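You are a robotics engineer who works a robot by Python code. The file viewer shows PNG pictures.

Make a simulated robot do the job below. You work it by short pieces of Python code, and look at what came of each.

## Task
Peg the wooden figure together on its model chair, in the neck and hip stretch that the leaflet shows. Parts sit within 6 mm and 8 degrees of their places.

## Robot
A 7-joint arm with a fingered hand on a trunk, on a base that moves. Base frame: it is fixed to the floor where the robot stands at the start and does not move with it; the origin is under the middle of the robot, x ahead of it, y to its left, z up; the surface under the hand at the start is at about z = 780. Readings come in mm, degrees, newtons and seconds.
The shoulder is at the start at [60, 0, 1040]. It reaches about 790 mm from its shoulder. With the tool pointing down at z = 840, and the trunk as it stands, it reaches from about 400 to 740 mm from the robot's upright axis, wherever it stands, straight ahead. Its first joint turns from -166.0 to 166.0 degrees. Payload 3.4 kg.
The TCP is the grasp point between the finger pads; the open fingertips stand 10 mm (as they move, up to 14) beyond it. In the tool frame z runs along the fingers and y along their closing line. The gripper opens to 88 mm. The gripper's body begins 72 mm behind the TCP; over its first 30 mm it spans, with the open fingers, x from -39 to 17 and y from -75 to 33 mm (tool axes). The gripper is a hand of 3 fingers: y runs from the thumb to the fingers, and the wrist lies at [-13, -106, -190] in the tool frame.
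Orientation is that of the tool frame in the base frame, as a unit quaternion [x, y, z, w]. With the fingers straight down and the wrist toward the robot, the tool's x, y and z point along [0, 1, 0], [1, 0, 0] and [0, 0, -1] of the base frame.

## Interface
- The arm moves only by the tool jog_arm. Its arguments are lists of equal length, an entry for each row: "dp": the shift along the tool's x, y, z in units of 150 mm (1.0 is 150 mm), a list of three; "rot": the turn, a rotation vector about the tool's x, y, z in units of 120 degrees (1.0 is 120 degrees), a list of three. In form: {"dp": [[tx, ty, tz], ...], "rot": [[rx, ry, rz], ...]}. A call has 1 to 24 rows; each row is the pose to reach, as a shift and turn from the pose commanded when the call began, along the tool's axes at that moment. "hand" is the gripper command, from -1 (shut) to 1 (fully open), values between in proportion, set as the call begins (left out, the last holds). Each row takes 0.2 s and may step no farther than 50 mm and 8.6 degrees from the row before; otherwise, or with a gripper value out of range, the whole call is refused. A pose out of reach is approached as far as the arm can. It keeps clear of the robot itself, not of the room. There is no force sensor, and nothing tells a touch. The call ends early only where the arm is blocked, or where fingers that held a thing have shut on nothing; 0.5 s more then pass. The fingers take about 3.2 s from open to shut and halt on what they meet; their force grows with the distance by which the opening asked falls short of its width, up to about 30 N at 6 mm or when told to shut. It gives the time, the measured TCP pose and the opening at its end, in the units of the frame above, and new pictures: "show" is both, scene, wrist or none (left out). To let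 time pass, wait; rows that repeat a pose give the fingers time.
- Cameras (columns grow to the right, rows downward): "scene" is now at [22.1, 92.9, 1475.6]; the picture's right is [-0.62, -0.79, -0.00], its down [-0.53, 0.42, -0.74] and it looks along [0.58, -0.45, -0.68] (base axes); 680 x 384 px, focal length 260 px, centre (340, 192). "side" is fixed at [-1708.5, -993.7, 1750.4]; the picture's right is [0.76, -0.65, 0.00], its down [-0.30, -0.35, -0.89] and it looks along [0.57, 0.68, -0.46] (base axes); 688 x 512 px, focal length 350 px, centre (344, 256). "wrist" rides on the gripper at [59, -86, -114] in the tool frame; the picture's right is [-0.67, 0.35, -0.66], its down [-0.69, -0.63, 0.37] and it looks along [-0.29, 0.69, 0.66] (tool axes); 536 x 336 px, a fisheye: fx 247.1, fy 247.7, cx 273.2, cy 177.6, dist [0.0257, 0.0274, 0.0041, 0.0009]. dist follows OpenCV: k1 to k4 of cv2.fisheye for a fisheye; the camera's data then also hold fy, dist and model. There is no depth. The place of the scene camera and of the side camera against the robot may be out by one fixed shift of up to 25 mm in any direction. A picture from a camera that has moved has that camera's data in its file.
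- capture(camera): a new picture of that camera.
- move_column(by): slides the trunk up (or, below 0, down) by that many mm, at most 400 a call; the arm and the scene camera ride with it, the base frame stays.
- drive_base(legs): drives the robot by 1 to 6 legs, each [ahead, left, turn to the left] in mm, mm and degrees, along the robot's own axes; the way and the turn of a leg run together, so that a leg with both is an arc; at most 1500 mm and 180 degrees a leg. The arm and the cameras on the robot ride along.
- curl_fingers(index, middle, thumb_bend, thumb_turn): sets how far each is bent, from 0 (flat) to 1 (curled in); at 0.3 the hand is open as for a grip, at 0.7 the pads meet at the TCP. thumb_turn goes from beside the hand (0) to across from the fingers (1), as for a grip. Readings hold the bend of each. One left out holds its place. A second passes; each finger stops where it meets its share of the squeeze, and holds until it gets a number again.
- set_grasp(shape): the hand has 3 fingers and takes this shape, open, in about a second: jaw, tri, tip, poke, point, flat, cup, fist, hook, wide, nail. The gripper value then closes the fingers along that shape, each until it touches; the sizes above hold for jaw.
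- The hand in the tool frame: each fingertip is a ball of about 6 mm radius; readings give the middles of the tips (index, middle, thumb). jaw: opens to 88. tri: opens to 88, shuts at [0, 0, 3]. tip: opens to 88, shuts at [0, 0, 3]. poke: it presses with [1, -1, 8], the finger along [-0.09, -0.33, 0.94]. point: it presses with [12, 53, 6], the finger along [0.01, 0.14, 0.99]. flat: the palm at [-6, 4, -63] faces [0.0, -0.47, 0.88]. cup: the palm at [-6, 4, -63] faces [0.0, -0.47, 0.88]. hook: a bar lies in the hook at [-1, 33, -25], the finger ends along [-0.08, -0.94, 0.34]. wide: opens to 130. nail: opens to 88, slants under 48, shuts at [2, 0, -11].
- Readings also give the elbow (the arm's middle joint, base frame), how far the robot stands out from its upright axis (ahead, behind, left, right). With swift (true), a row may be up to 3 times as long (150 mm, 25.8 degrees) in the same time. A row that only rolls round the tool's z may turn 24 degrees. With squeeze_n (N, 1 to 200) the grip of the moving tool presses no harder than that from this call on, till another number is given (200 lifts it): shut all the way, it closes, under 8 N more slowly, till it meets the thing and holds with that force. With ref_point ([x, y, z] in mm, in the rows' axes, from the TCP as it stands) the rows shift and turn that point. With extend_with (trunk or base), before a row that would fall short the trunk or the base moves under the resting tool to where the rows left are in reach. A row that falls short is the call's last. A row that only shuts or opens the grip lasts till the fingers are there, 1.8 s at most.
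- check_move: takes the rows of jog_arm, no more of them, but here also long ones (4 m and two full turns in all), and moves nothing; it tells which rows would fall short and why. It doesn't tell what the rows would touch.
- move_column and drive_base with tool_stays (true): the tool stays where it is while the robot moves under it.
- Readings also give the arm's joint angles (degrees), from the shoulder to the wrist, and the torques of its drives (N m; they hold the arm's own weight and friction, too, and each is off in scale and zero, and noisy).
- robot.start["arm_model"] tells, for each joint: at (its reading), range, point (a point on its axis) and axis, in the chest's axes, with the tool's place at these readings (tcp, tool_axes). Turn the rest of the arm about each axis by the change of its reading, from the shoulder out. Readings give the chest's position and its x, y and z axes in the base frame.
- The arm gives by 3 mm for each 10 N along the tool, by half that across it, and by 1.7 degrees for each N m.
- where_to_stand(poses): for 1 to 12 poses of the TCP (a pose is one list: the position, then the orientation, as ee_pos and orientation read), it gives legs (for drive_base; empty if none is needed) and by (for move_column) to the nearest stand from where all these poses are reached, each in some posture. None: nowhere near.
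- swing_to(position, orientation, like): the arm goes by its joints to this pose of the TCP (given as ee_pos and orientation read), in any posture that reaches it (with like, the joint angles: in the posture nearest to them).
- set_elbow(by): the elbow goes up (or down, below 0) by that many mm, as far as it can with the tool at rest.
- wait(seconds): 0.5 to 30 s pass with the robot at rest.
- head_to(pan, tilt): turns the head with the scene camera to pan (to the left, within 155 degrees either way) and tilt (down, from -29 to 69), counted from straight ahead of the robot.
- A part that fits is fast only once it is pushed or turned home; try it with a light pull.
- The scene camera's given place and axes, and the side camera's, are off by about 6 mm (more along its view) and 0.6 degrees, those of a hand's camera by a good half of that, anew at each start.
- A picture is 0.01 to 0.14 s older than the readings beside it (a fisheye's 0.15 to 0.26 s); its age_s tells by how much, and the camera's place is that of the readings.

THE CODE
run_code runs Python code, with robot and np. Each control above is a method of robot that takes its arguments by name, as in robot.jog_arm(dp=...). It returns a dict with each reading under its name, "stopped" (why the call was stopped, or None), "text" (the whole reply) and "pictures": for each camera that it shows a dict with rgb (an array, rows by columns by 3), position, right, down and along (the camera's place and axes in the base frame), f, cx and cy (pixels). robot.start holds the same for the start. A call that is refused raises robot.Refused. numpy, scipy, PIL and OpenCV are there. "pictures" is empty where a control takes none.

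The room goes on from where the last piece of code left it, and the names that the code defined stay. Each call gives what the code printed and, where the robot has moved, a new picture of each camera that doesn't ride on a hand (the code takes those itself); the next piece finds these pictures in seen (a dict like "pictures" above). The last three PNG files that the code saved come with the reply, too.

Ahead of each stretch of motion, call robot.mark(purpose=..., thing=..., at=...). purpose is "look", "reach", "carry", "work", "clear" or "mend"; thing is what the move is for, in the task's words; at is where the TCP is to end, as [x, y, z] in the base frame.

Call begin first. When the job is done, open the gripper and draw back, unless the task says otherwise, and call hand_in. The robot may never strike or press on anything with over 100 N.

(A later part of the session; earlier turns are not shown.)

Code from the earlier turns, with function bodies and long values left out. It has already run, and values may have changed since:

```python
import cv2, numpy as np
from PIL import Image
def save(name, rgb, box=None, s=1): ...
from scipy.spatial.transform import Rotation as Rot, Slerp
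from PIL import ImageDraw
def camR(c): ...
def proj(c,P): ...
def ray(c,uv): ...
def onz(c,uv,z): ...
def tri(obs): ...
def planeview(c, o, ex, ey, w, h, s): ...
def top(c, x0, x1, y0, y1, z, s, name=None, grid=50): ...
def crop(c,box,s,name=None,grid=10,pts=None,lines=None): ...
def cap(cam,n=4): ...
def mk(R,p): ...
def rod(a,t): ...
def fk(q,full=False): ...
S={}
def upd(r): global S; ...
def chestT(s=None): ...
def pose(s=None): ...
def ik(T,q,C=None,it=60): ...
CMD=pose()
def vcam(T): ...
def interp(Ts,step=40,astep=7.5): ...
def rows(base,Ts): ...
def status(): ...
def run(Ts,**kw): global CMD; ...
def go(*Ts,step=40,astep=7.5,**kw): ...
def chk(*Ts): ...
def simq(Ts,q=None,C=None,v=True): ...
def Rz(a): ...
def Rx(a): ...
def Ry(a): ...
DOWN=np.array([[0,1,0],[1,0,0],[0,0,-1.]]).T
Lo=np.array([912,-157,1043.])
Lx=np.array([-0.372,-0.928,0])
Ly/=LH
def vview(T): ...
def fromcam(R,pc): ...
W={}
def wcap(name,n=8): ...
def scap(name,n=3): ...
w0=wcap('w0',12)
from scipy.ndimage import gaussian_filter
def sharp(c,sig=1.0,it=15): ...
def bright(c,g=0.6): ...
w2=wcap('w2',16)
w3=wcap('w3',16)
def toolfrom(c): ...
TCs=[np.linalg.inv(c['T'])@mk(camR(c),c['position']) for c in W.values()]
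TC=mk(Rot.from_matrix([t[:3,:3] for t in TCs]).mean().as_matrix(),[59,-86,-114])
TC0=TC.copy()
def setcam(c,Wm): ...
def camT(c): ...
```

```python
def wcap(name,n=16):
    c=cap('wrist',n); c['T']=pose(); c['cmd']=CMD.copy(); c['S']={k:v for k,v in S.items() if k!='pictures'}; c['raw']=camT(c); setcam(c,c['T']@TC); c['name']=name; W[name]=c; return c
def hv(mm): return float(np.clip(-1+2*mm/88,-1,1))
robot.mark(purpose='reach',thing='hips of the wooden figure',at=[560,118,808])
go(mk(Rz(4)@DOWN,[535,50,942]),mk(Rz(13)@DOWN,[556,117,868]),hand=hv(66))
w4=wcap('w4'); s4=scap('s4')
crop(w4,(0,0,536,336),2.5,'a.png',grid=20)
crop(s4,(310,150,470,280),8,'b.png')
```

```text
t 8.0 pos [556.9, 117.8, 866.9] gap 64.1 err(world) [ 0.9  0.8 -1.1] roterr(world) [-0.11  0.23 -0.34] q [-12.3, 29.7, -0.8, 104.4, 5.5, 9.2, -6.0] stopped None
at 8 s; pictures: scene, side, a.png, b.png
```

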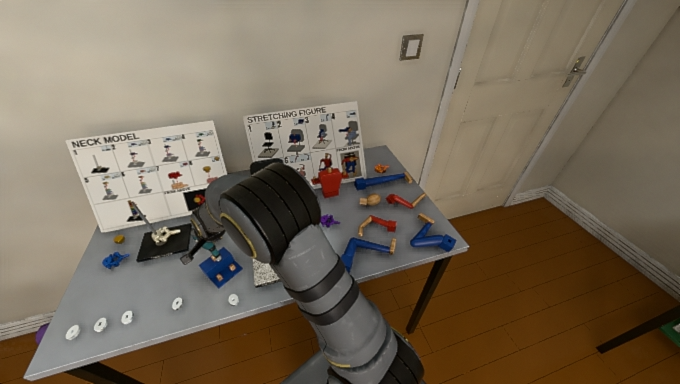

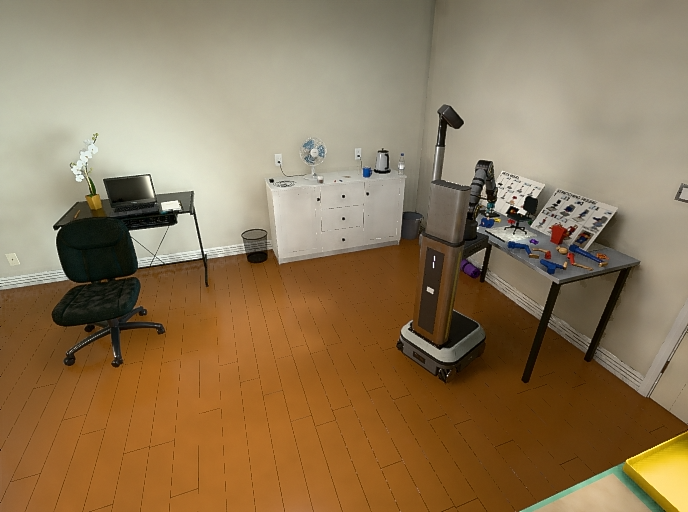

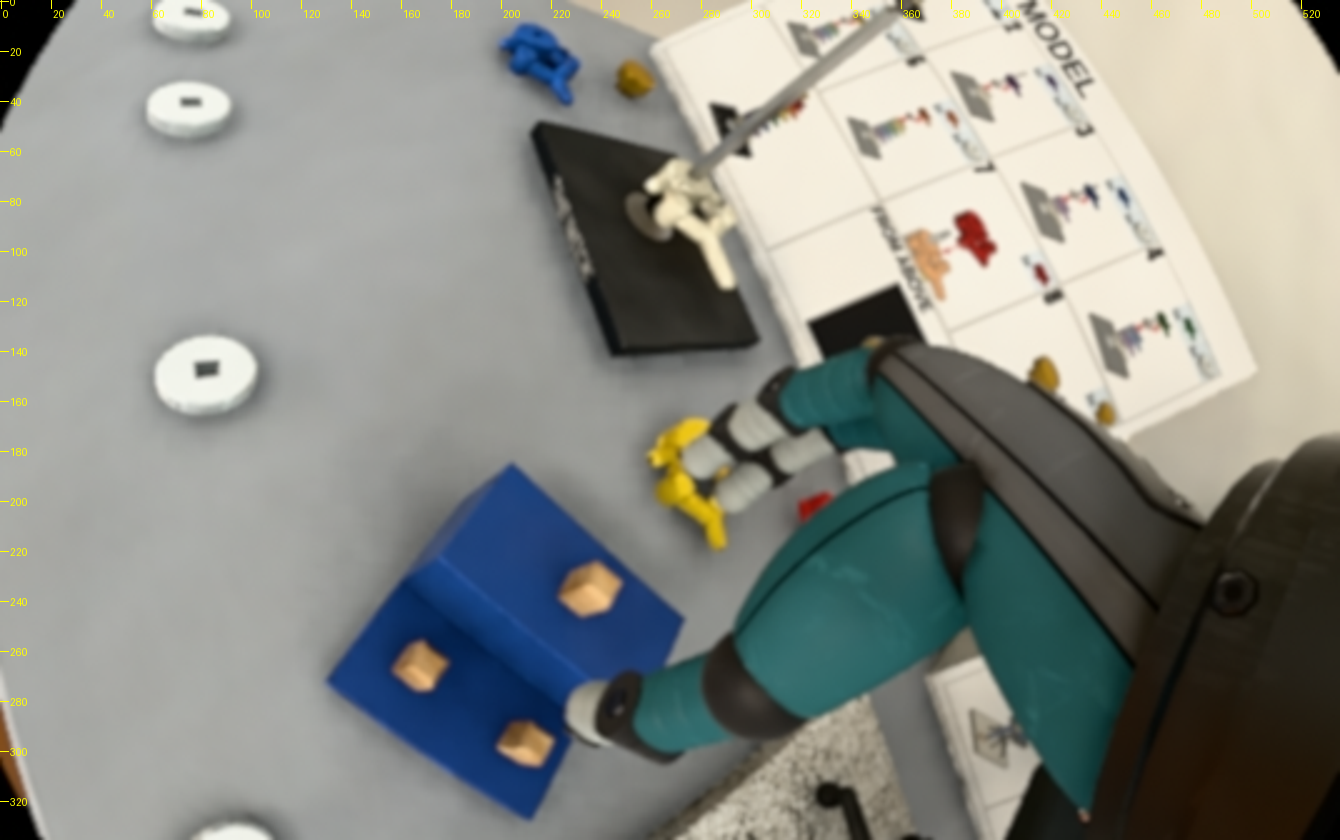

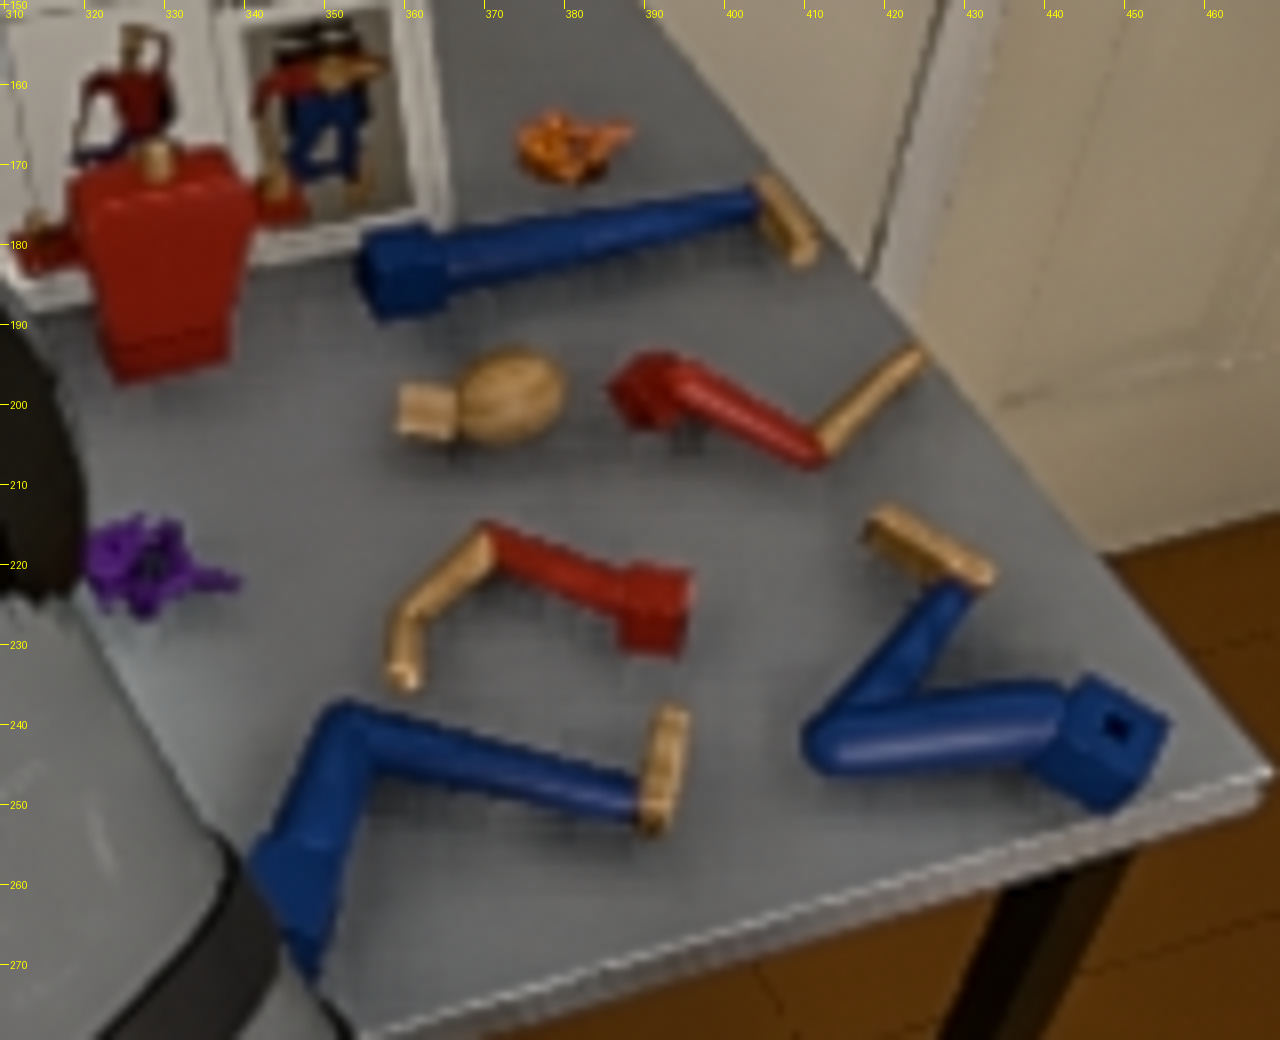

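```python
import time
from scipy.optimize import least_squares
import scipy.sparse as sp
def unit(v): v=np.array(v,float); return v/np.linalg.norm(v)
def rays_c(c,uv):
    uv=np.asarray(uv,float)
    x=(uv[:,0]-c['cx'])/c['f']; y=(uv[:,1]-c['cy'])/c.get('fy',c['f'])
    if c.get('model')!='fisheye':
        d=np.stack([x,y,np.ones_like(x)],1); return d/np.linalg.norm(d,axis=1)[:,None]
    td=np.maximum(np.hypot(x,y),1e-9); k=c['dist']; th=td.copy()
    for i in range(12):
        th-= (th*(1+k[0]*th**2+k[1]*th**4+k[2]*th**6+k[3]*th**8)-td)/(1+3*k[0]*th**2+5*k[1]*th**4+7*k[2]*th**6+9*k[3]*th**8)
    return np.stack([x/td*np.sin(th),y/td*np.sin(th),np.cos(th)],1)
HM2=np.zeros((336,536),np.uint8)
cv2.fillPoly(HM2,[np.array([(208,300),(228,255),(250,200),(270,170),(305,146),(355,130),(412,146),(480,198),(536,165),(536,336),(432,336),(383,262),(315,295),(225,324)])],1)
yy,xx=np.mgrid[:336,:536]; HM2[np.hypot(xx-273,yy-177)>285]=1; HM2[:2]=1;HM2[-2:]=1;HM2[:,:2]=1;HM2[:,-2:]=1
UU=unit([0.93,-0.37,0]); VV=np.cross([0,0,1],UU)
PL={'plate':dict(o=np.array([436,66,793.]),ex=-VV,ey=UU,w=195,h=270,hs=9,sp=12),
    'L1':dict(o=Lo.copy(),ex=Lx,ey=unit(Ly-Lx*(Lx@Ly)),w=450,h=310,hs=16,sp=16),
    'L2':dict(o=np.array([926,-68,1046.])-450*unit([-0.45,-0.89,0]),ex=unit([-0.45,-0.89,0]),ey=unit([-0.89*.55,0.45*.55,-0.83]),w=450,h=310,hs=16,sp=16)}
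def rect(c,p,m=14):
    i,j=np.meshgrid(np.arange(-m,p['w']+m),np.arange(-m,p['h']+m))
    P=p['o']+i[...,None]*p['ex']+j[...,None]*p['ey']; uv=proj(c,P).astype(np.float32)
    im=cv2.remap(c['rgb'].astype(np.float32),uv[...,0],uv[...,1],cv2.INTER_CUBIC)
    hm=HM2 if 'mask' not in c else (HM2|c['mask'])
    ok=cv2.remap(1-hm,uv[...,0],uv[...,1],cv2.INTER_NEAREST)>0
    g=im.mean(2)
    if p is PL['plate']:
        b=cv2.GaussianBlur(im,(0,0),1.8); ok&=(b.mean(2)>75)&((b.max(2)-b.min(2))/(b.max(2)+1)<0.27)
    du=np.gradient(uv,axis=1); dv=np.gradient(uv,axis=0)
    res=np.sqrt(np.abs(du[...,0]*dv[...,1]-du[...,1]*dv[...,0]))
    return g,ok,res
MT={}
def match(a,b,sr=8,th=0.85):
    A,B=W[a],W[b]; m=14; n=0
    for pn,p in PL.items():
        ga,oa,ra=rect(A,p); gb,ob,rb=rect(B,p); hs=p['hs']; out=[]
        both=oa&ob
        MT.pop((a,b,pn),None)
        if both.sum()<1000: continue
        sa=1.15/np.median(ra[both]); sb=1.15/np.median(rb[both])
        if sa>sb*1.05: gb=cv2.GaussianBlur(gb,(0,0),np.sqrt(sa*sa-sb*sb))
        elif sb>sa*1.05: ga=cv2.GaussianBlur(ga,(0,0),np.sqrt(sb*sb-sa*sa))
        for y in range(m+hs,m+p['h']-hs,p['sp']):
            for x in range(m+hs,m+p['w']-hs,p['sp']):
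                if not both[y-hs:y+hs+1,x-hs:x+hs+1].all(): continue
                t=ga[y-hs:y+hs+1,x-hs:x+hs+1]
                gy,gx=np.gradient(t); ev=np.linalg.eigvalsh([[np.mean(gx*gx),np.mean(gx*gy)],[np.mean(gx*gy),np.mean(gy*gy)]])
                if ev[0]<2 or ev[0]<0.15*ev[1]: continue
                r=cv2.matchTemplate(gb[y-hs-sr:y+hs+sr+1,x-hs-sr:x+hs+sr+1],t,cv2.TM_CCOEFF_NORMED)
                j,i=np.unravel_index(r.argmax(),r.shape)
                if r[j,i]<(th if pn=='plate' else th+0.07) or i in(0,2*sr) or j in (0,2*sr): continue
                g=np.array([r[j,i+1]-r[j,i-1],r[j+1,i]-r[j-1,i]])/2; hxy=(r[j+1,i+1]+r[j-1,i-1]-r[j+1,i-1]-r[j-1,i+1])/4
                H=np.array([[r[j,i+1]+r[j,i-1]-2*r[j,i],hxy],[hxy,r[j+1,i]+r[j-1,i]-2*r[j,i]]]); d=-np.linalg.solve(H,g)
                if np.abs(d).max()>1: continue
                out.append((x-m,y-m,x-m+i-sr+d[0],y-m+j-sr+d[1]))
        if len(out)>=4:
            o=np.array(out); ua=proj(A,p['o']+o[:,:1]*p['ex']+o[:,1:2]*p['ey']); ub=proj(B,p['o']+o[:,2:3]*p['ex']+o[:,3:4]*p['ey'])
            MT[(a,b,pn)]=(rays_c(A,ua),rays_c(B,ub)); n+=len(out)
    return {k[2]:len(v[0]) for k,v in MT.items() if k[:2]==(a,b)}
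def dT(x): return mk(Rot.from_rotvec(np.radians(x[3:6])).as_matrix(),x[:3])
def logT(T): return np.r_[T[:3,3],np.degrees(Rot.from_matrix(T[:3,:3]).as_rotvec())]
def ba(free=None,glob=True,v=True):
    global TC
    names=list(W) if free is None else free; idx={n:i for i,n in enumerate(names)}; N=len(names)
    base={n:camT(W[n]) for n in W}; keys=[k for k in MT if k[0] in idx or k[1] in idx]; pi={n:i for i,n in enumerate(PL)}
    def planes(x):
        out={}
        for n,p in PL.items():
            z=x[6*N+6+3*pi[n]:][:3] if glob else np.zeros(3); nn=np.cross(p['ex'],p['ey'])
            R=Rot.from_rotvec(np.radians(z[1]*p['ex']+z[2]*p['ey'])).as_matrix() if n!='plate' else np.eye(3)
            out[n]=(p['o']+nn*z[0],R@nn,R)
        return out
    def f(x,rep=False):
        Ts={n:(base[n]@dT(x[6*idx[n]:]) if n in idx else base[n]) for n in W}; tc=TC@dT(x[6*N:]) if glob else TC; pl=planes(x); r=[]
        for k in keys:
            a,b,pn=k; da,db=MT[k]; o,n,_=pl[pn]; A,B=Ts[a],Ts[b]
            d=da@A[:3,:3].T; ta=((o-A[:3,3])@n)/(d@n); P=A[:3,3]+d*ta[:,None]
            X=(P-B[:3,3])@B[:3,:3]; tb=np.linalg.norm(X,axis=1); e=(X/tb[:,None]-db)*247/np.sqrt(1+(ta/tb)**2)[:,None]
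            s=np.linalg.norm(e,axis=1)
            if rep and v>1: print(k,len(s),np.round(np.median(s),2))
            w=np.sqrt(np.log1p((s/0.3)**2))*0.3/np.maximum(s,1e-9)
            r.append((e*w[:,None]).ravel()/0.3)
        for n in names:
            e=logT(np.linalg.inv(W[n]['T'])@Ts[n]@np.linalg.inv(tc))
            if rep and v: print(n,'vis-read (world)',np.round(W[n]['T'][:3,:3]@e[:3],1),np.round(W[n]['T'][:3,:3]@e[3:],2))
            r.append(e/np.array([.8,.8,.8,.15,.15,.15]))
        if glob: r.append(logT(np.linalg.inv(TC0)@tc)/np.array([3,3,4,.4,.4,.4])); r.append(x[6*N+6:]*1e-2)
        return np.concatenate(r)
    nx=6*N+(6+3*len(PL) if glob else 0); x=np.zeros(nx); nr=len(f(x)); Sp=sp.lil_matrix((nr,nx),dtype=bool); i=0
    for k in keys:
        n=3*len(MT[k][0])
        for q in k[:2]:
            if q in idx: Sp[i:i+n,6*idx[q]:6*idx[q]+6]=1
        if glob: Sp[i:i+n,6*N+6+3*pi[k[2]]:6*N+9+3*pi[k[2]]]=1
        i+=n
    for n in names:
        Sp[i:i+6,6*idx[n]:6*idx[n]+6]=1
        if glob: Sp[i:i+6,6*N:6*N+6]=1
        i+=6
    if glob: Sp[i:,6*N:]=1
    from scipy.optimize._numdiff import approx_derivative,group_columns
    Sp=Sp.tocsr(); gr=group_columns(Sp)
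    for it in range(25):
        r=f(x); J=approx_derivative(f,x,method='2-point',abs_step=1e-5,f0=r,sparsity=(Sp,gr))
        dx=-np.linalg.solve((J.T@J).toarray()+1e-6*np.eye(nx),J.T@r); s=1
        while s>0.01 and np.sum(f(x+s*dx)**2)>np.sum(r**2): s/=2
        x+=s*dx
        if np.abs(s*dx).max()<0.01: break
    f(x,True); pl=planes(x)
    for n in names: setcam(W[n],base[n]@dT(x[6*idx[n]:]))
    if glob:
        TC=TC@dT(x[6*N:])
        for n,p in PL.items(): p['o']=pl[n][0]; p['ex']=pl[n][2]@p['ex']; p['ey']=pl[n][2]@p['ey']
        cov=np.linalg.inv((J.T@J).toarray())
        print('TC',TC[:3,3],logT(np.linalg.inv(TC0)@TC),'sd',np.sqrt(np.diag(cov))[6*N:6*N+6],'plate z',PL['plate']['o'][2])
import itertools
t=time.time()
for rep in range(3):
    for a,b in itertools.combinations(W,2): match(a,b,sr=13 if rep<2 else 4,th=0.8 if rep==0 else 0.85)
    ba(v=2 if rep==2 else 0)
print(time.time()-t)
```

```text
TC [  58.542  -80.32  -114.83 ] [ 2.827 -3.568  3.527 -0.06  -0.064 -0.362] sd [2.248 2.006 2.871 0.147 0.11  0.125] plate z 799.2890023445768
TC [  57.718  -80.529 -115.217] [ 3.561 -3.013  3.362 -0.085 -0.085 -0.336] sd [2.206 1.988 2.865 0.142 0.109 0.124] plate z 799.8535662492517
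('w0', 'w1', 'L1') 97 0.11
('w0', 'w2', 'plate') 109 0.12
('w0', 'w2', 'L1') 102 0.07
('w0', 'w3', 'plate') 91 0.1
('w0', 'w3', 'L1') 35 0.05
('w0', 'w3', 'L2') 35 0.11
('w0', 'w4', 'L2') 9 0.09
('w1', 'w2', 'L1') 68 0.1
('w2', 'w3', 'plate') 57 0.03
('w2', 'w3', 'L1') 23 0.04
('w3', 'w4', 'L2') 23 0.03
w0 vis-read (world) [-0.6  0.5  0.7] [ 0.06  0.11 -0.14]
w1 vis-read (world) [-1.2  1.6 -0.1] [0.12 0.31 0.37]
w2 vis-read (world) [ 2.  -3.6 -0.6] [-0.21 -0.43 -0.26]
w3 vis-read (world) [-0.2  1.   0. ] [ 0.04  0.06 -0.  ]
w4 vis-read (world) [-0.1  0.5 -0. ] [-0.01 -0.01  0.09]
TC [  56.951  -81.884 -115.23 ] [ 3.611 -1.639  2.632 -0.063 -0.168 -0.393] sd [2.228 2.28  2.931 0.144 0.119 0.13 ] plate z 799.5535314785661
6.714202165603638
at 8 s; pictures: none, as the robot has not moved
```

```python
from scipy.optimize._numdiff import approx_derivative,group_columns
K0=dict(f=247.1,fy=247.7,cx=273.2,cy=177.6,dist=np.array([0.0257,0.0274,0.0041,0.0009]),model='fisheye'); KX=np.zeros(5)
def Kof(k): return dict(f=K0['f']+k[0]+k[1],fy=K0['fy']+k[0]-k[1],cx=K0['cx']+k[2],cy=K0['cy']+k[3],dist=K0['dist']+np.array([k[4]/100,0,0,0]),model='fisheye')
MU={}
def px(c,d): return proj(dict(Kof(KX),position=np.zeros(3),right=[1,0,0],down=[0,1,0],along=[0,0,1]),d)
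def match2(a,b,**kw):
    r=match(a,b,**kw)
    for pn in PL:
        k=(a,b,pn); MU.pop(k,None)
        if k in MT: MU[k]=(px(W[a],MT[k][0]),px(W[b],MT[k][1]))
    return r
SIG=np.array([1.2,1.2,1.2,.2,.2,.2]); KS=np.array([2,.5,1.5,1.5,.5])
def ba(free=None,glob=True,v=1):
    global TC,KX
    names=list(W) if free is None else free; idx={n:i for i,n in enumerate(names)}; N=len(names); G=6*N; NP=3*len(PL)
    base={n:camT(W[n]) for n in W}; keys=[k for k in MU if k[0] in idx or k[1] in idx]; pi={n:i for i,n in enumerate(PL)}; wt={}
    def planes(x):
        out={}
        for n,p in PL.items():
            z=x[G+6+3*pi[n]:][:3] if glob else np.zeros(3); nn=np.cross(p['ex'],p['ey'])
            R=Rot.from_rotvec(np.radians(z[1]*p['ex']+z[2]*p['ey'])).as_matrix() if n!='plate' else np.eye(3)
            out[n]=(p['o']+nn*z[0],R@nn,R)
        return out
    def f(x,rep=False,rew=0):
        Ts={n:(base[n]@dT(x[6*idx[n]:]) if n in idx else base[n]) for n in W}; tc=TC@dT(x[G:]) if glob else TC; pl=planes(x); r=[]
        kx=KX+x[-5:] if glob else KX; K=Kof(kx)
        for k in keys:
            a,b,pn=k; da,db=rays_c(K,MU[k][0]),rays_c(K,MU[k][1]); o,n,_=pl[pn]; A,B=Ts[a],Ts[b]
            d=da@A[:3,:3].T; ta=((o-A[:3,3])@n)/(d@n); P=A[:3,3]+d*ta[:,None]
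            X=(P-B[:3,3])@B[:3,:3]; tb=np.linalg.norm(X,axis=1); e=(X/tb[:,None]-db)*247/np.sqrt(1+(ta/tb)**2)[:,None]
            s=np.linalg.norm(e,axis=1)
            if rep and (v>1 or (v and np.median(s)>0.15)): print(k,len(s),np.round(np.median(s),2))
            if rew: wt[k]=1/np.sqrt(1+(s/max(rew,2*np.median(s) if rew>0.2 else 0))**2)
            r.append((e*wt[k][:,None]).ravel()/0.2)
        for n in names:
            e=logT(np.linalg.inv(W[n]['T'])@Ts[n]@np.linalg.inv(tc))
            if rep and v: print(n,'vis-read (world)',np.round(W[n]['T'][:3,:3]@e[:3],1),np.round(W[n]['T'][:3,:3]@e[3:],2),'n',sum(len(MU[k][0]) for k in keys if n in k[:2]))
            r.append(e/SIG)
        if glob: r.append(logT(np.linalg.inv(TC0)@tc)/np.array([3,3,3,.4,.4,.4])); r.append(x[G+6:G+6+NP]*1e-2); r.append(kx/KS)
        return np.concatenate(r)
    nx=G+(11+NP if glob else 0); x=np.zeros(nx); nr=len(f(x,rew=1)); Sp=np.zeros((nr,nx),bool); i=0
    for k in keys:
        n=3*len(MU[k][0])
        for q in k[:2]:
            if q in idx: Sp[i:i+n,6*idx[q]:6*idx[q]+6]=1
        if glob: Sp[i:i+n,G+6+3*pi[k[2]]:G+9+3*pi[k[2]]]=1; Sp[i:i+n,-5:]=1
        i+=n
    for n in names:
        Sp[i:i+6,6*idx[n]:6*idx[n]+6]=1
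        if glob: Sp[i:i+6,G:G+6]=1
        i+=6
    if glob: Sp[i:,G:]=1
    Sp=sp.csr_matrix(Sp); gr=group_columns(Sp)
    for it in range(15):
        r=f(x,rew=0.5 if it<3 else 0.15); J=approx_derivative(f,x,method='2-point',abs_step=1e-5,f0=r,sparsity=(Sp,gr))
        dx=-np.linalg.solve((J.T@J).toarray()+1e-6*np.eye(nx),J.T@r); x+=dx
        if it>3 and np.abs(dx).max()<0.02: break
    f(x,True); pl=planes(x); cov=np.linalg.inv((J.T@J).toarray()); sd=np.sqrt(np.diag(cov))
    for n in names: setcam(W[n],base[n]@dT(x[6*idx[n]:]))
    if glob:
        TC=TC@dT(x[G:]); KX=KX+x[-5:]
        for c in W.values(): c.update(Kof(KX))
        for n,p in PL.items(): p['o']=pl[n][0]; p['ex']=pl[n][2]@p['ex']; p['ey']=pl[n][2]@p['ey']
        print('TC',TC[:3,3],logT(np.linalg.inv(TC0)@TC),'sd',sd[G:G+6],'plate z',PL['plate']['o'][2],'K',KX,sd[-5:])
    elif v: print('sd',sd)
for rep in range(2):
    for a,b in itertools.combinations(W,2): match2(a,b,sr=5)
    ba(v=2 if rep else 0)
for n,c in W.items(): print(n,toolfrom(c)[:3,3],c['T'][:3,3],(c['raw']@np.linalg.inv(TC0))[:3,3],(chestT(robot.start)@fk(c['S']['joint angles']))[:3,3])
```

```text
TC [  58.069  -81.045 -115.309] [ 3.206 -2.962  2.842  0.017 -0.042 -0.331] sd [2.498 2.275 2.674 0.211 0.19  0.168] plate z 800.269746223897 K [-0.589  0.117  0.117 -0.421 -0.051] [0.87  0.22  0.953 0.878 0.172]
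('w0', 'w1', 'L1') 96 0.11
('w0', 'w2', 'plate') 107 0.12
('w0', 'w2', 'L1') 101 0.06
('w0', 'w3', 'plate') 90 0.1
('w0', 'w3', 'L1') 34 0.04
('w0', 'w3', 'L2') 38 0.11
('w0', 'w4', 'L2') 9 0.08
('w1', 'w2', 'L1') 67 0.08
('w2', 'w3', 'plate') 56 0.03
('w2', 'w3', 'L1') 23 0.03
('w3', 'w4', 'plate') 6 0.07
('w3', 'w4', 'L2') 22 0.03
w0 vis-read (world) [-0.2  0.7  0.2] [ 0.01  0.09 -0.17] n 475
w1 vis-read (world) [-1.7  1.4  0.4] [0.14 0.39 0.33] n 163
w2 vis-read (world) [ 2.1 -4.  -0.4] [-0.2  -0.42 -0.25] n 354
w3 vis-read (world) [0.2 0.5 0.1] [0.07 0.07 0.07] n 269
w4 vis-read (world) [-0.4  1.4 -0.3] [ 0.02 -0.05  0.1 ] n 37
TC [  57.982  -81.019 -115.329] [ 3.286 -2.926  2.872 -0.029 -0.05  -0.342] sd [2.496 2.269 2.665 0.211 0.189 0.168] plate z 800.238696782552 K [-0.657  0.107  0.205 -0.355 -0.028] [0.871 0.22  0.939 0.875 0.171]
w0 [ 311.906 -250.736 1100.208] [ 312.1 -251.4 1100. ] [ 312.604 -248.349 1099.876] [ 312.794 -250.662 1100.041]
w1 [ 605.543 -388.184  967.327] [ 607.2 -389.6  966.9] [ 605.678 -390.536  965.726] [ 605.396 -389.356  966.355]
w2 [ 501.204 -181.283  955.753] [ 499.1 -177.3  956.2] [ 498.321 -179.692  955.933] [ 498.578 -178.655  955.339]
w3 [522.988 -38.964 953.574] [522.8 -39.5 953.5] [522.939 -38.174 953.947] [522.456 -39.163 954.282]
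w4 [556.46  119.166 866.638] [556.9 117.8 866.9] [555.52  118.007 866.738] [556.621 116.944 867.611]
at 8 s; pictures: none, as the robot has not moved
```

```python
from scipy.ndimage import map_coordinates
def tr(x,y=None,z=None): return mk(np.eye(3),x if y is None else [x,y,z])
def ap(T,P): return np.asarray(P,float)@T[:3,:3].T+T[:3,3]
def box(T,c,s,n=8): return ('box',T@tr(c),np.array(s,float)/2,n)
def cone(T,a,b,r0,r1,n=12): return ('cone',ap(T,a),ap(T,b),r0,r1,n)
def ell(T,r,n=30): return ('ell',T,np.array(r,float),n)
def samples(prims,cp):
    Ps=[];Ds=[]
    for p in prims:
        n=p[-1]
        if n==0: continue
        if p[0]=='box':
            T,h=p[1],p[2]
            for a in range(3):
                b,c=(a+1)%3,(a+2)%3; t=np.linspace(-1,1,n+2)[1:-1]
                for sb in(-1,1):
                    for sc_ in(-1,1):
                        Q=np.zeros((n,3)); Q[:,a]=t*h[a]; Q[:,b]=sb*h[b]; Q[:,c]=sc_*h[c]; Ps.append(ap(T,Q)); Ds.append(np.tile(T[:3,a],(n,1)))
        elif p[0]=='cone':
            a,b,r0,r1=p[1:5]; d=unit(b-a); t=np.linspace(0,1,n+2)[1:-1]; C=a+t[:,None]*(b-a); r=r0+t*(r1-r0)
            w=(cp-a)-d*((cp-a)@d); L=np.linalg.norm(w); w/=L; s=np.cross(d,w); co=np.clip(r/L,-1,1)
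            for sg in(-1,1): Ps.append(C+r[:,None]*(co[:,None]*w+sg*np.sqrt(1-co**2)[:,None]*s)); Ds.append(np.tile(d,(n,1)))
        else:
            T,r=p[1],p[2]; e=ap(np.linalg.inv(T),cp)/r; L=np.linalg.norm(e); w=e/L; a=unit(np.cross(w,[.3,.5,.81])); b=np.cross(w,a); t=np.linspace(0,2*np.pi,n,endpoint=False)[:,None]
            Ps.append(ap(T,(w/L+np.sqrt(1-1/L**2)*(np.cos(t)*a+np.sin(t)*b))*r)); D=((-np.sin(t)*a+np.cos(t)*b)*r)@T[:3,:3].T; Ds.append(D/np.linalg.norm(D,axis=1)[:,None])
    return np.vstack(Ps),np.vstack(Ds)
def sdf(prims,P):
    out=np.full(P.shape[:-1],1e9)
    for p in prims:
        if p[0]=='box':
            q=np.abs(ap(np.linalg.inv(p[1]),P))-p[2]; d=np.linalg.norm(np.maximum(q,0),axis=-1)+np.minimum(q.max(-1),0)
        elif p[0]=='cone':
            a,b,r0,r1=p[1:5]; t=np.clip(((P-a)@(b-a))/((b-a)@(b-a)),0,1); d=np.linalg.norm(P-a-t[...,None]*(b-a),axis=-1)-(r0+t*(r1-r0))
        else: d=(np.linalg.norm(ap(np.linalg.inv(p[1]),P)/p[2],axis=-1)-1)*p[2].min()
        out=np.minimum(out,d)
    return out
def handmask(c):
    m=np.zeros(c['rgb'].shape[:2],np.uint8)
    if c.get('model')!='fisheye': return m
    cv2.fillPoly(m,[np.array([(250,268),(278,250),(298,220),(322,190),(305,175),(305,148),(355,131),(412,147),(480,200),(536,165),(536,336),(434,336),(383,258),(315,293),(262,310)])],1)
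    ct=dict(Kof(KX)); setcam(ct,TC)
    for tip,root,r in zip(c['S']['fingertips'],[(320,160),(335,175),(262,286)],[13,13,17]):
        u=proj(ct,np.array(tip)); cv2.line(m,tuple(int(a) for a in u),root,1,2*r)
    m[np.hypot(xx-273,yy-177)>292]=1
    if 'mask' in c: m|=c['mask']
    return m
def visible(prims,c,P):
    d=c['position']-P; L=np.linalg.norm(d,axis=1)[:,None]; d=d/L; t=np.r_[np.arange(1,20,1.),np.arange(20,130,2.5)]
    ok=sdf(prims,P[:,None]+d[:,None]*t[None,:,None]).min(1)>-0.35
    uv=proj(c,P); H,Wd=c['rgb'].shape[:2]; ok&=(uv[:,0]>3)&(uv[:,0]<Wd-4)&(uv[:,1]>3)&(uv[:,1]<H-4)
    m=handmask(c); ui=np.clip(np.round(uv).astype(int),0,[Wd-1,H-1]); return ok&(m[ui[:,1],ui[:,0]]==0)
def edges(c,P,D,sr):
    uv=proj(c,P); t=proj(c,P+0.1*D)-uv; t/=np.maximum(np.linalg.norm(t,axis=1),1e-9)[:,None]; n=np.stack([-t[:,1],t[:,0]],1)
    s=np.arange(-sr-1,sr+1.01,0.25); im=c['rgb'].astype(np.float32); prof=0
    for o in(-1,0,1):
        Q=(uv[:,None]+n[:,None]*s[None,:,None]+o*t[:,None]).astype(np.float32); prof=prof+cv2.remap(im,Q[...,0],Q[...,1],cv2.INTER_CUBIC)/3
    g=np.linalg.norm(prof[:,6:]-prof[:,:-6],axis=2)/1.5; g=gaussian_filter(g,(0,1.2),mode='nearest'); s=s[3:-3]
    lm=np.zeros_like(g,bool); lm[:,1:-1]=(g[:,1:-1]>=g[:,2:])&(g[:,1:-1]>g[:,:-2])
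    sc_=np.where(lm,g*np.exp(-0.5*(s/sr)**2),0); k=np.clip(sc_.argmax(1),1,len(s)-2); i=np.arange(len(k))
    den=g[i,k+1]+g[i,k-1]-2*g[i,k]; off=np.clip(-(g[i,k+1]-g[i,k-1])/2/np.minimum(den,-1e-9),-1,1)*0.25
    st=np.where(sc_.max(1)>0,g[i,k],0)
    return uv+n*(s[k]+off)[:,None],n,np.clip((st-3)/15,0,1)
def fit(model,x0,sig,cams,srs=(5,3,2,1.5,1.5),occ=(),v=True):
    # model(x,c)->prims
    x0=np.array(x0,float); sig=np.array(sig,float); fr=np.where(sig>0)[0]; x=x0.copy()
    for sr in srs:
        obs=[]
        for c in cams:
            pr=model(x,c); P,D=samples(pr,c['position']); ok=np.where(visible(list(pr)+list(occ(c) if callable(occ) else occ),c,P))[0]
            if len(ok)==0: continue
            q,n,w=edges(c,P[ok],D[ok],sr); obs.append((c,ok,q,n,w))
        def res(z):
            y=x.copy(); y[fr]=z
            return np.concatenate([((proj(c,samples(model(y,c),c['position'])[0][ok])-q)*n).sum(1) for c,ok,q,n,w in obs])
        w=np.concatenate([o[4] for o in obs]); r=res(x[fr]); J=approx_derivative(res,x[fr],method='2-point',abs_step=1e-4,f0=r); dz=np.zeros(len(fr))
        for it in range(8):
            e=r+J@dz; ww=w**2/(1+(e/(0.25*sr))**2)/0.4**2; H=(J.T*ww)@J+np.diag(1/sig[fr]**2)
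            dz=-np.linalg.solve(H,(J.T*ww)@r+(x[fr]-x0[fr])/sig[fr]**2)
        x[fr]+=dz
    if v: print('x',np.round(x,2).tolist(),'\n sd',np.round(np.sqrt(np.diag(np.linalg.inv(H))),2).tolist(),'med',np.round(np.median(np.abs(e[w>0.5])),2),'n',(w>0.5).sum())
    return x
def overlay(c,prims,name=None,size=650,occ=(),bx=None,g=0.75,pad=12):
    pr=[p[:-1]+(p[-1]*3,) for p in prims]; P,D=samples(pr,c['position']); ok=visible(list(prims)+list(occ),c,P); uv=proj(c,P)
    H,Wd=c['rgb'].shape[:2]
    if bx is None:
        u=np.clip(uv,0,[Wd,H]); ce=(u.min(0)+u.max(0))/2; h=(u.max(0)-u.min(0)).max()/2+pad; bx=(int(ce[0]-h),int(ce[1]-h),int(ce[0]-h)+int(2*h),int(ce[1]-h)+int(2*h))
    s=size/(bx[2]-bx[0]); im=crop(bright(c,g),bx,s,grid=20); d=ImageDraw.Draw(im)
    for u in uv[ok]:
        X,Y=(u-bx[:2]+0.5)*s; d.rectangle([X-.6,Y-.6,X+.6,Y+.6],fill=(0,255,0))
    if name: im.save(name)
    return im
def tile(ims,name,cols=2):
    w=max(i.width for i in ims); h=max(i.height for i in ims); out=Image.new('RGB',(w*min(cols,len(ims)),h*((len(ims)+cols-1)//cols)))
    for k,i in enumerate(ims): out.paste(i,(w*(k%cols),h*(k//cols)))
    out.save(name)
# part frames: x = toward the figure's back (away from robot), y = robot's left, z up, origin at socket mouth
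def pelvis(T,g):
    d,w,h,pl,pt,pw,ph,lx,ly,px_=g
    return [box(T,[0,0,h/2],[d,w,h],12),box(T,[-d/2-pl/2,0,pt/2],[pl,w,pt],10),box(T,[px_,0,h+ph/2],[pw,pw,ph],3),box(T,[-lx,ly,pt+ph/2],[pw,pw,ph],3),box(T,[-lx,-ly,pt+ph/2],[pw,pw,ph],3)]
print(tri([(w3,(57,102.5)),(w4,(204.5,184.5))]),tri([(w3,(120.5,137)),(w4,(273.5,246.5))]),tri([(w3,(19,179)),(w4,(130,271))]),tri([(w3,(87,211)),(w4,(212,328))]))
```

```text
(array([571.688, 160.367, 824.975]), [array([-0.1,  0.3]), array([ 0.3, -0.4])]) (array([590.081,  83.297, 823.292]), [array([ 0.1, -0.3]), array([-0.3,  0.3])]) (array([494.854, 143.116, 790.794]), [array([-0.,  0.]), array([ 0.1, -0.1])]) (array([512.056,  65.803, 791.353]), [array([ 0., -0.]), array([-0.,  0.])])
at 8 s; pictures: none, as the robot has not moved
```

```python
m=lambda x,c: pelvis(mk(Rz(x[3]),x[:3]),x[4:])
xp=fit(m,[561.5,117.5,784,13,40,80,40,40,7,10,12,40,20,0],[5,5,3,3,2,2,3,2,2,1,2,2,2,2],[w3,w4,w0])
def seat(x,c=None):
    T=mk(Rz(x[3]),x[:3]); return [box(T,[0,0,x[5]/2],[x[4],x[4],x[5]],4)]
print(tri([(w3,(292,220)),(w2,(162.3,108.3))]))
xs=fit(seat,[568,-86,911,-22,10,13],[5,5,5,5,2,3],[w2,w3,w0])
tile([overlay(w3,m(xp,0)),overlay(w4,m(xp,0)),overlay(w2,seat(xs)),overlay(w3,seat(xs))],'a.png')
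pm=lambda x,c:[box(mk(Rz(x[3]),x[:3]),[0,0,-x[6]/2],x[4:7],40)]
xb=fit(pm,[520,-70,799,-22,260,190,8],[10,10,5,3,10,10,5],[w0,w2,w3],srs=(8,5,3,2,2))
tile([overlay(c,pm(xb,0)) for c in [w0,w2,w3]],'b.png')
```

```text
x [561.52, 117.36, 785.28, 13.26, 39.42, 79.36, 38.86, 39.97, 4.5, 10.14, 15.08, 40.21, 21.12, -0.09] 
 sd [0.09, 0.04, 0.29, 0.06, 0.17, 0.07, 0.33, 0.14, 0.34, 0.07, 0.2, 0.12, 0.06, 0.13] med 0.23 n 686
(array([574.469, -94.048, 913.922]), [array([ 0., -0.]), array([-0. ,  0.1])])
x [566.06, -85.93, 917.21, -18.16, 9.55, 14.41] 
 sd [0.23, 0.15, 0.39, 1.35, 0.21, 0.35] med 0.2 n 47
x [520.29, -73.41, 799.26, -21.25, 260.67, 190.21, 0.6] 
 sd [0.09, 0.05, 0.17, 0.02, 0.2, 0.08, 0.34] med 0.29 n 660
at 8 s; pictures: a.png, b.png
```

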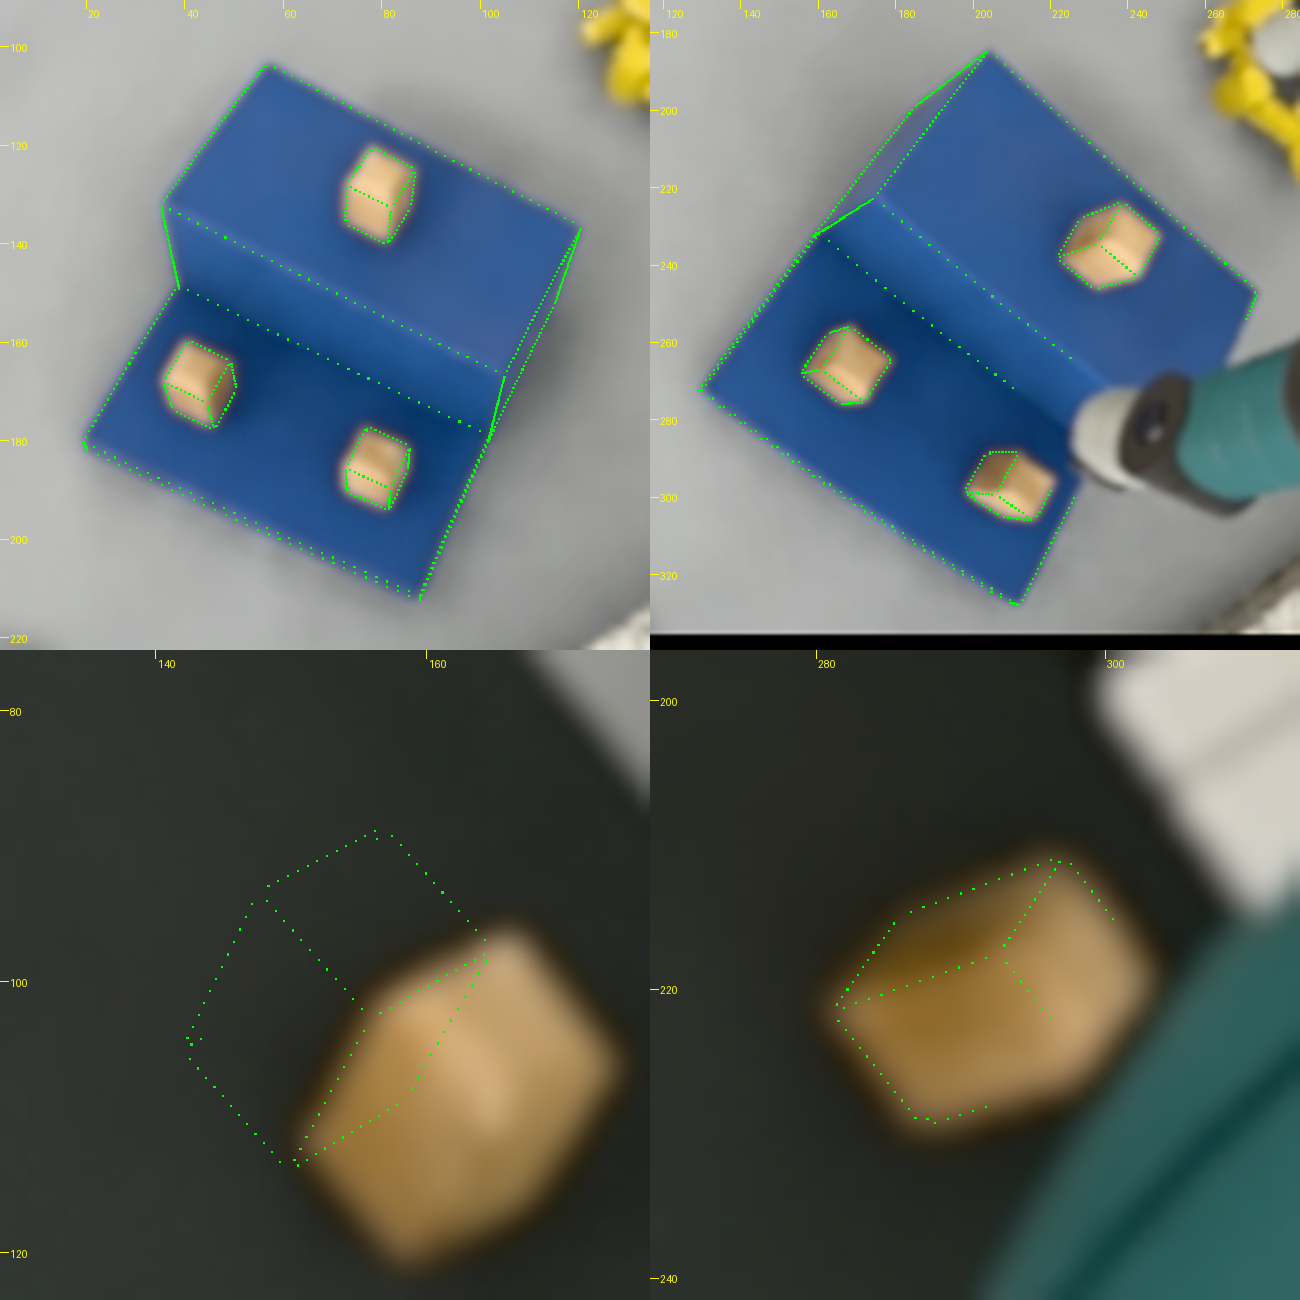

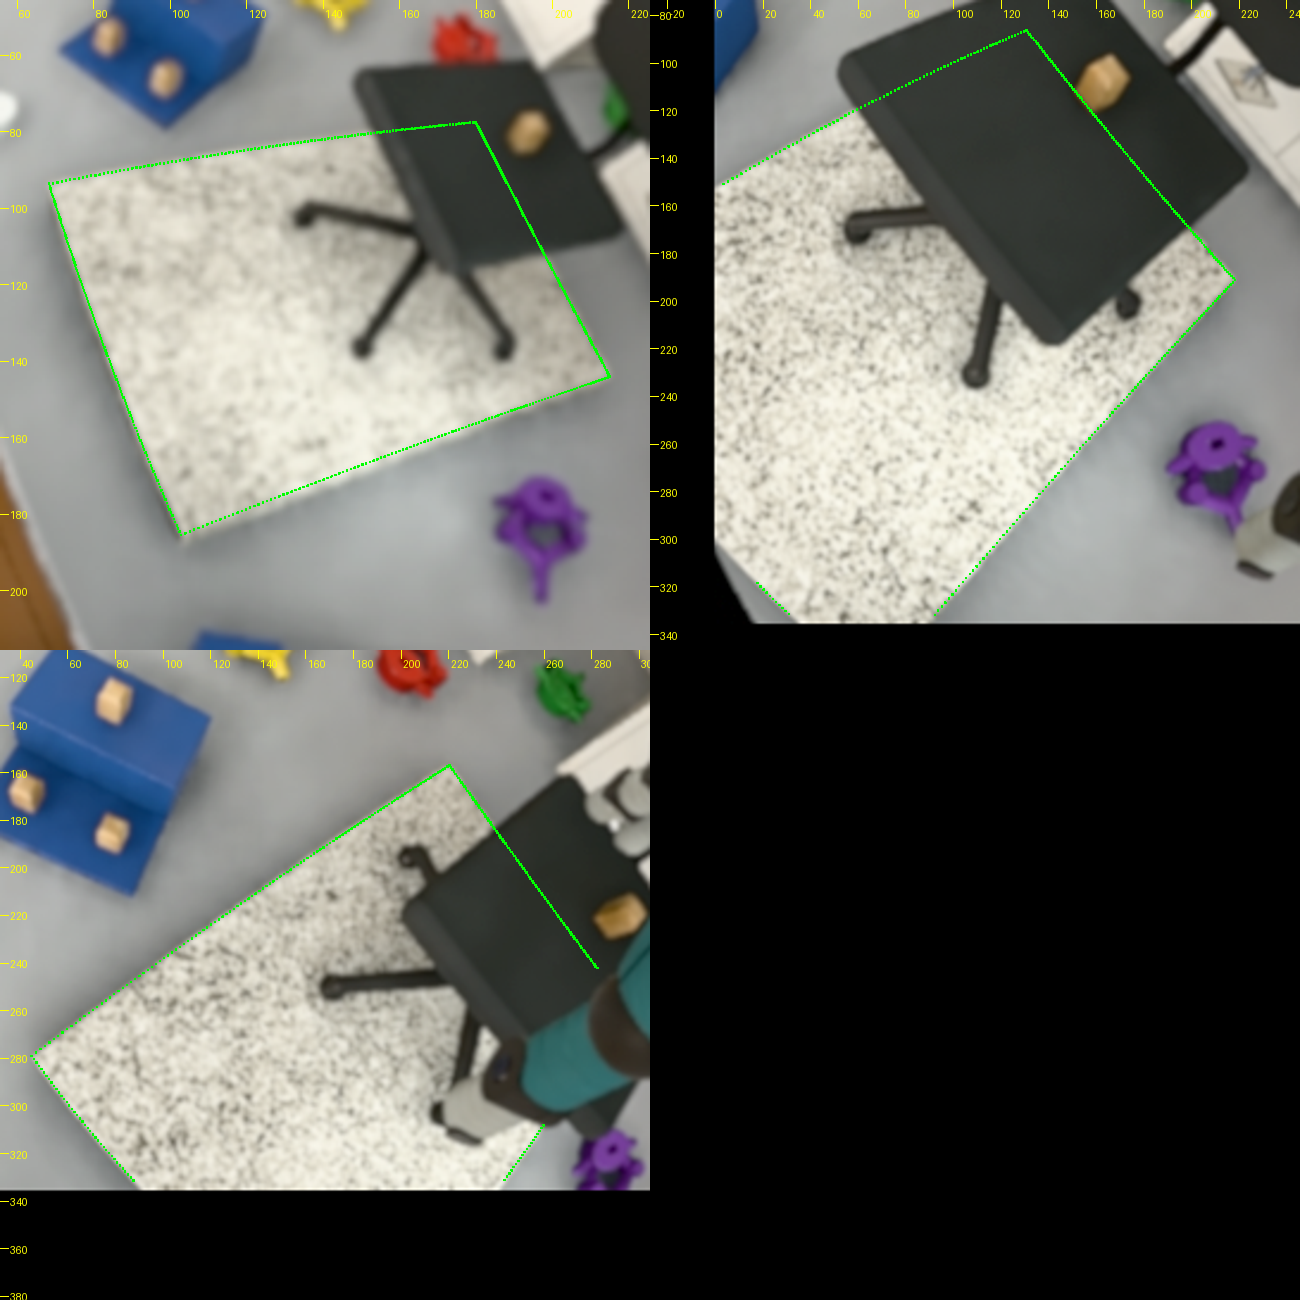

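```python
xs=fit(seat,[574.5,-94,906.5,-21.25,10,15],[5,5,5,0,2,3],[w2,w3,w0],srs=(3,2,1.5))
print(Rz(21.25)@(xs[:3]-xb[:3]))
ct=dict(w4); setcam(ct,TC)
crop(ct,(200,150,360,320),5,'b.png',pts=np.array(w4['S']['fingertips']))
robot.mark(purpose='reach',thing='hips of the wooden figure',at=[561,117,811])
go(mk(Rz(13.3)@DOWN,[561,117,811.5]),step=20)
w5=wcap('w5')
crop(w5,(0,0,536,336),2.5,'a.png',grid=20)
```

```text
x [574.12, -94.35, 906.41, -21.25, 10.41, 14.86] 
 sd [0.16, 0.07, 0.24, 0.11, 0.24] med 0.14 n 85
[ 57.762  -0.001 107.157]
t 9.1 pos [561.5, 118.1, 810.4] gap 64.1 err(world) [ 0.5  1.1 -1.1] roterr(world) [-0.2   0.3  -0.14] q [-10.1, 38.7, 1.6, 102.6, 5.3, 2.1, -7.4] stopped None
at 9 s; pictures: scene, side, b.png, a.png
```

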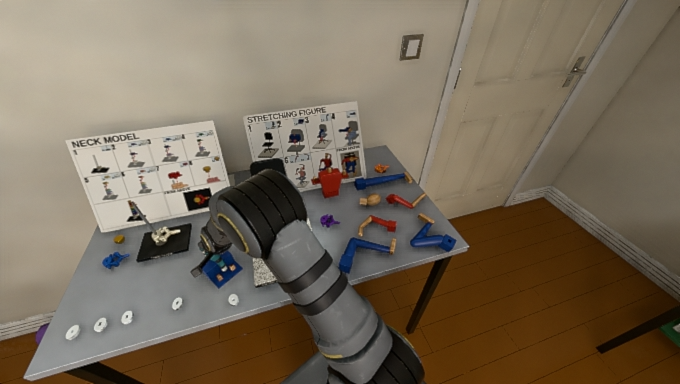

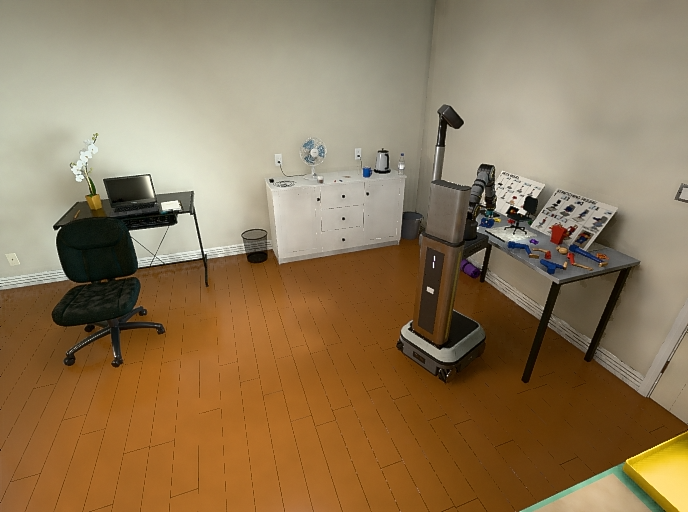

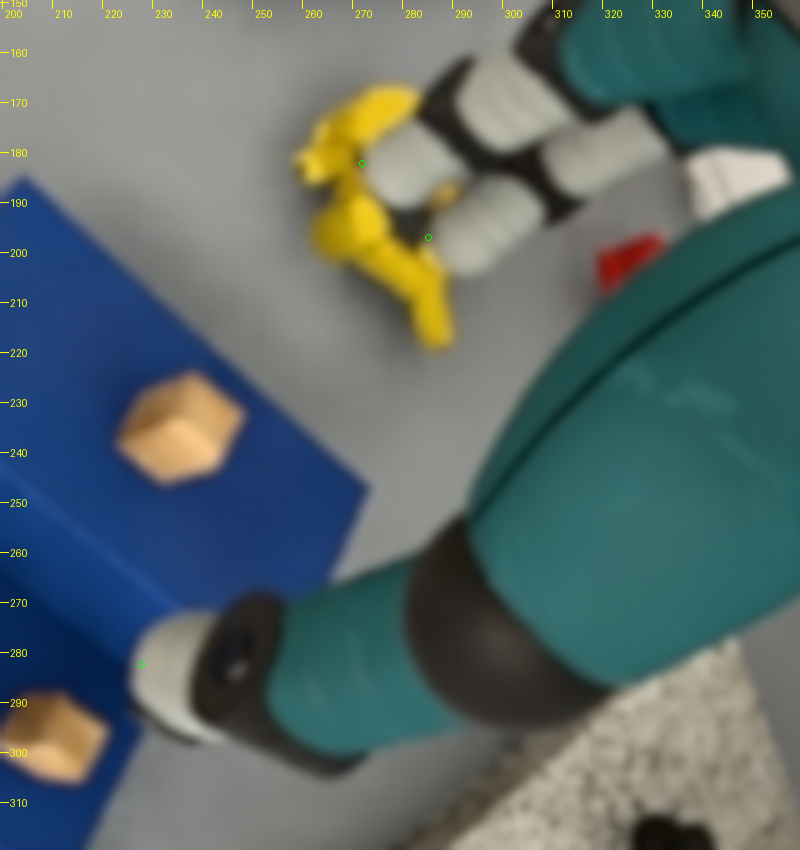

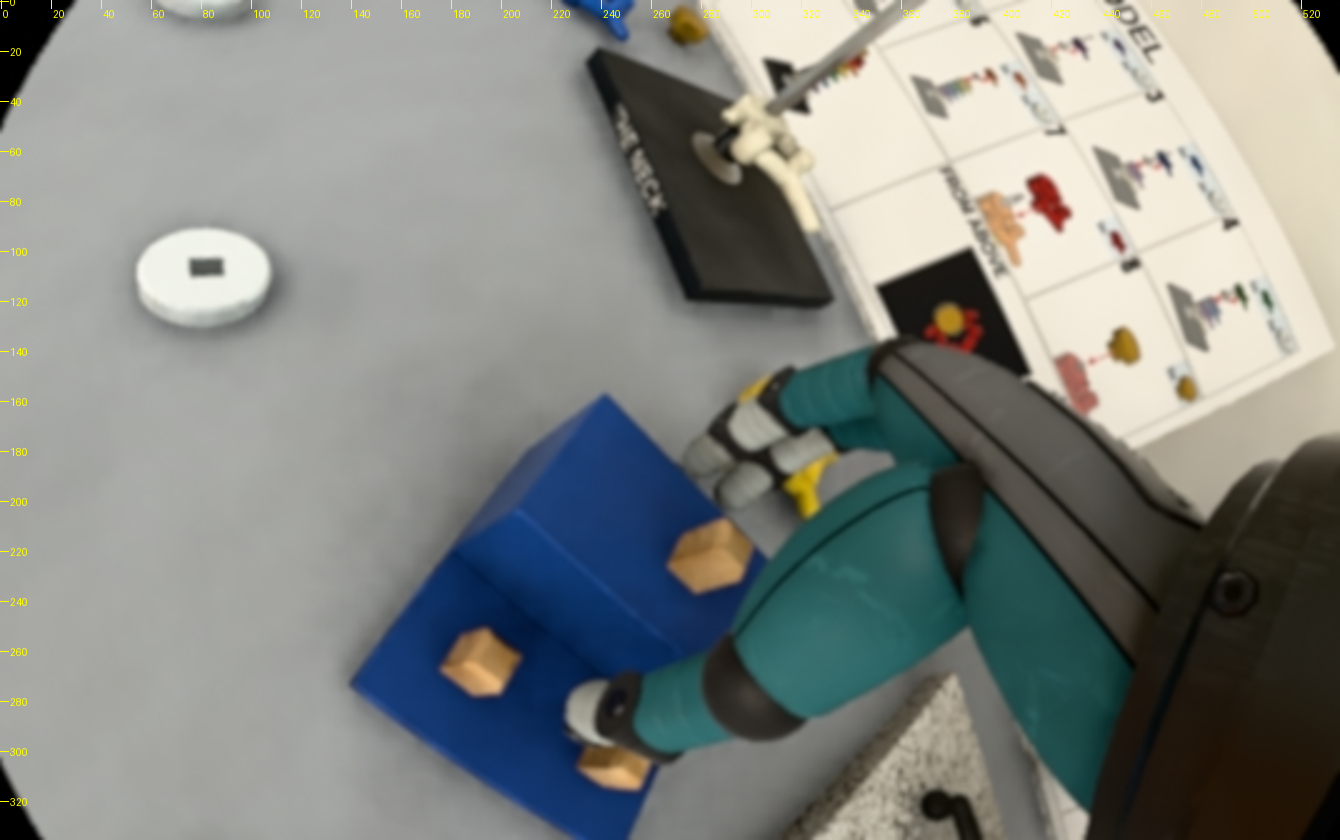

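```python
run([CMD],hand=-1)
print(S['fingertips'],S['bend'])
w6=wcap('w6')
crop(w6,(0,0,536,336),2.5,'a.png',grid=20)
```

```text
t 10.9 pos [561.4, 118.0, 809.9] gap 31.6 err(world) [ 0.4  1.  -1.6] roterr(world) [-0.2   0.3  -0.23] q [-10.0, 38.7, 1.7, 102.6, 5.3, 2.0, -7.4] stopped None
[[4.4, 22.5, 3.0], [-10.3, 22.5, 3.3], [0.4, -23.0, 2.1]] [0.55, 0.55, 0.55, 1.0]
at 11 s; pictures: scene, side, a.png
```

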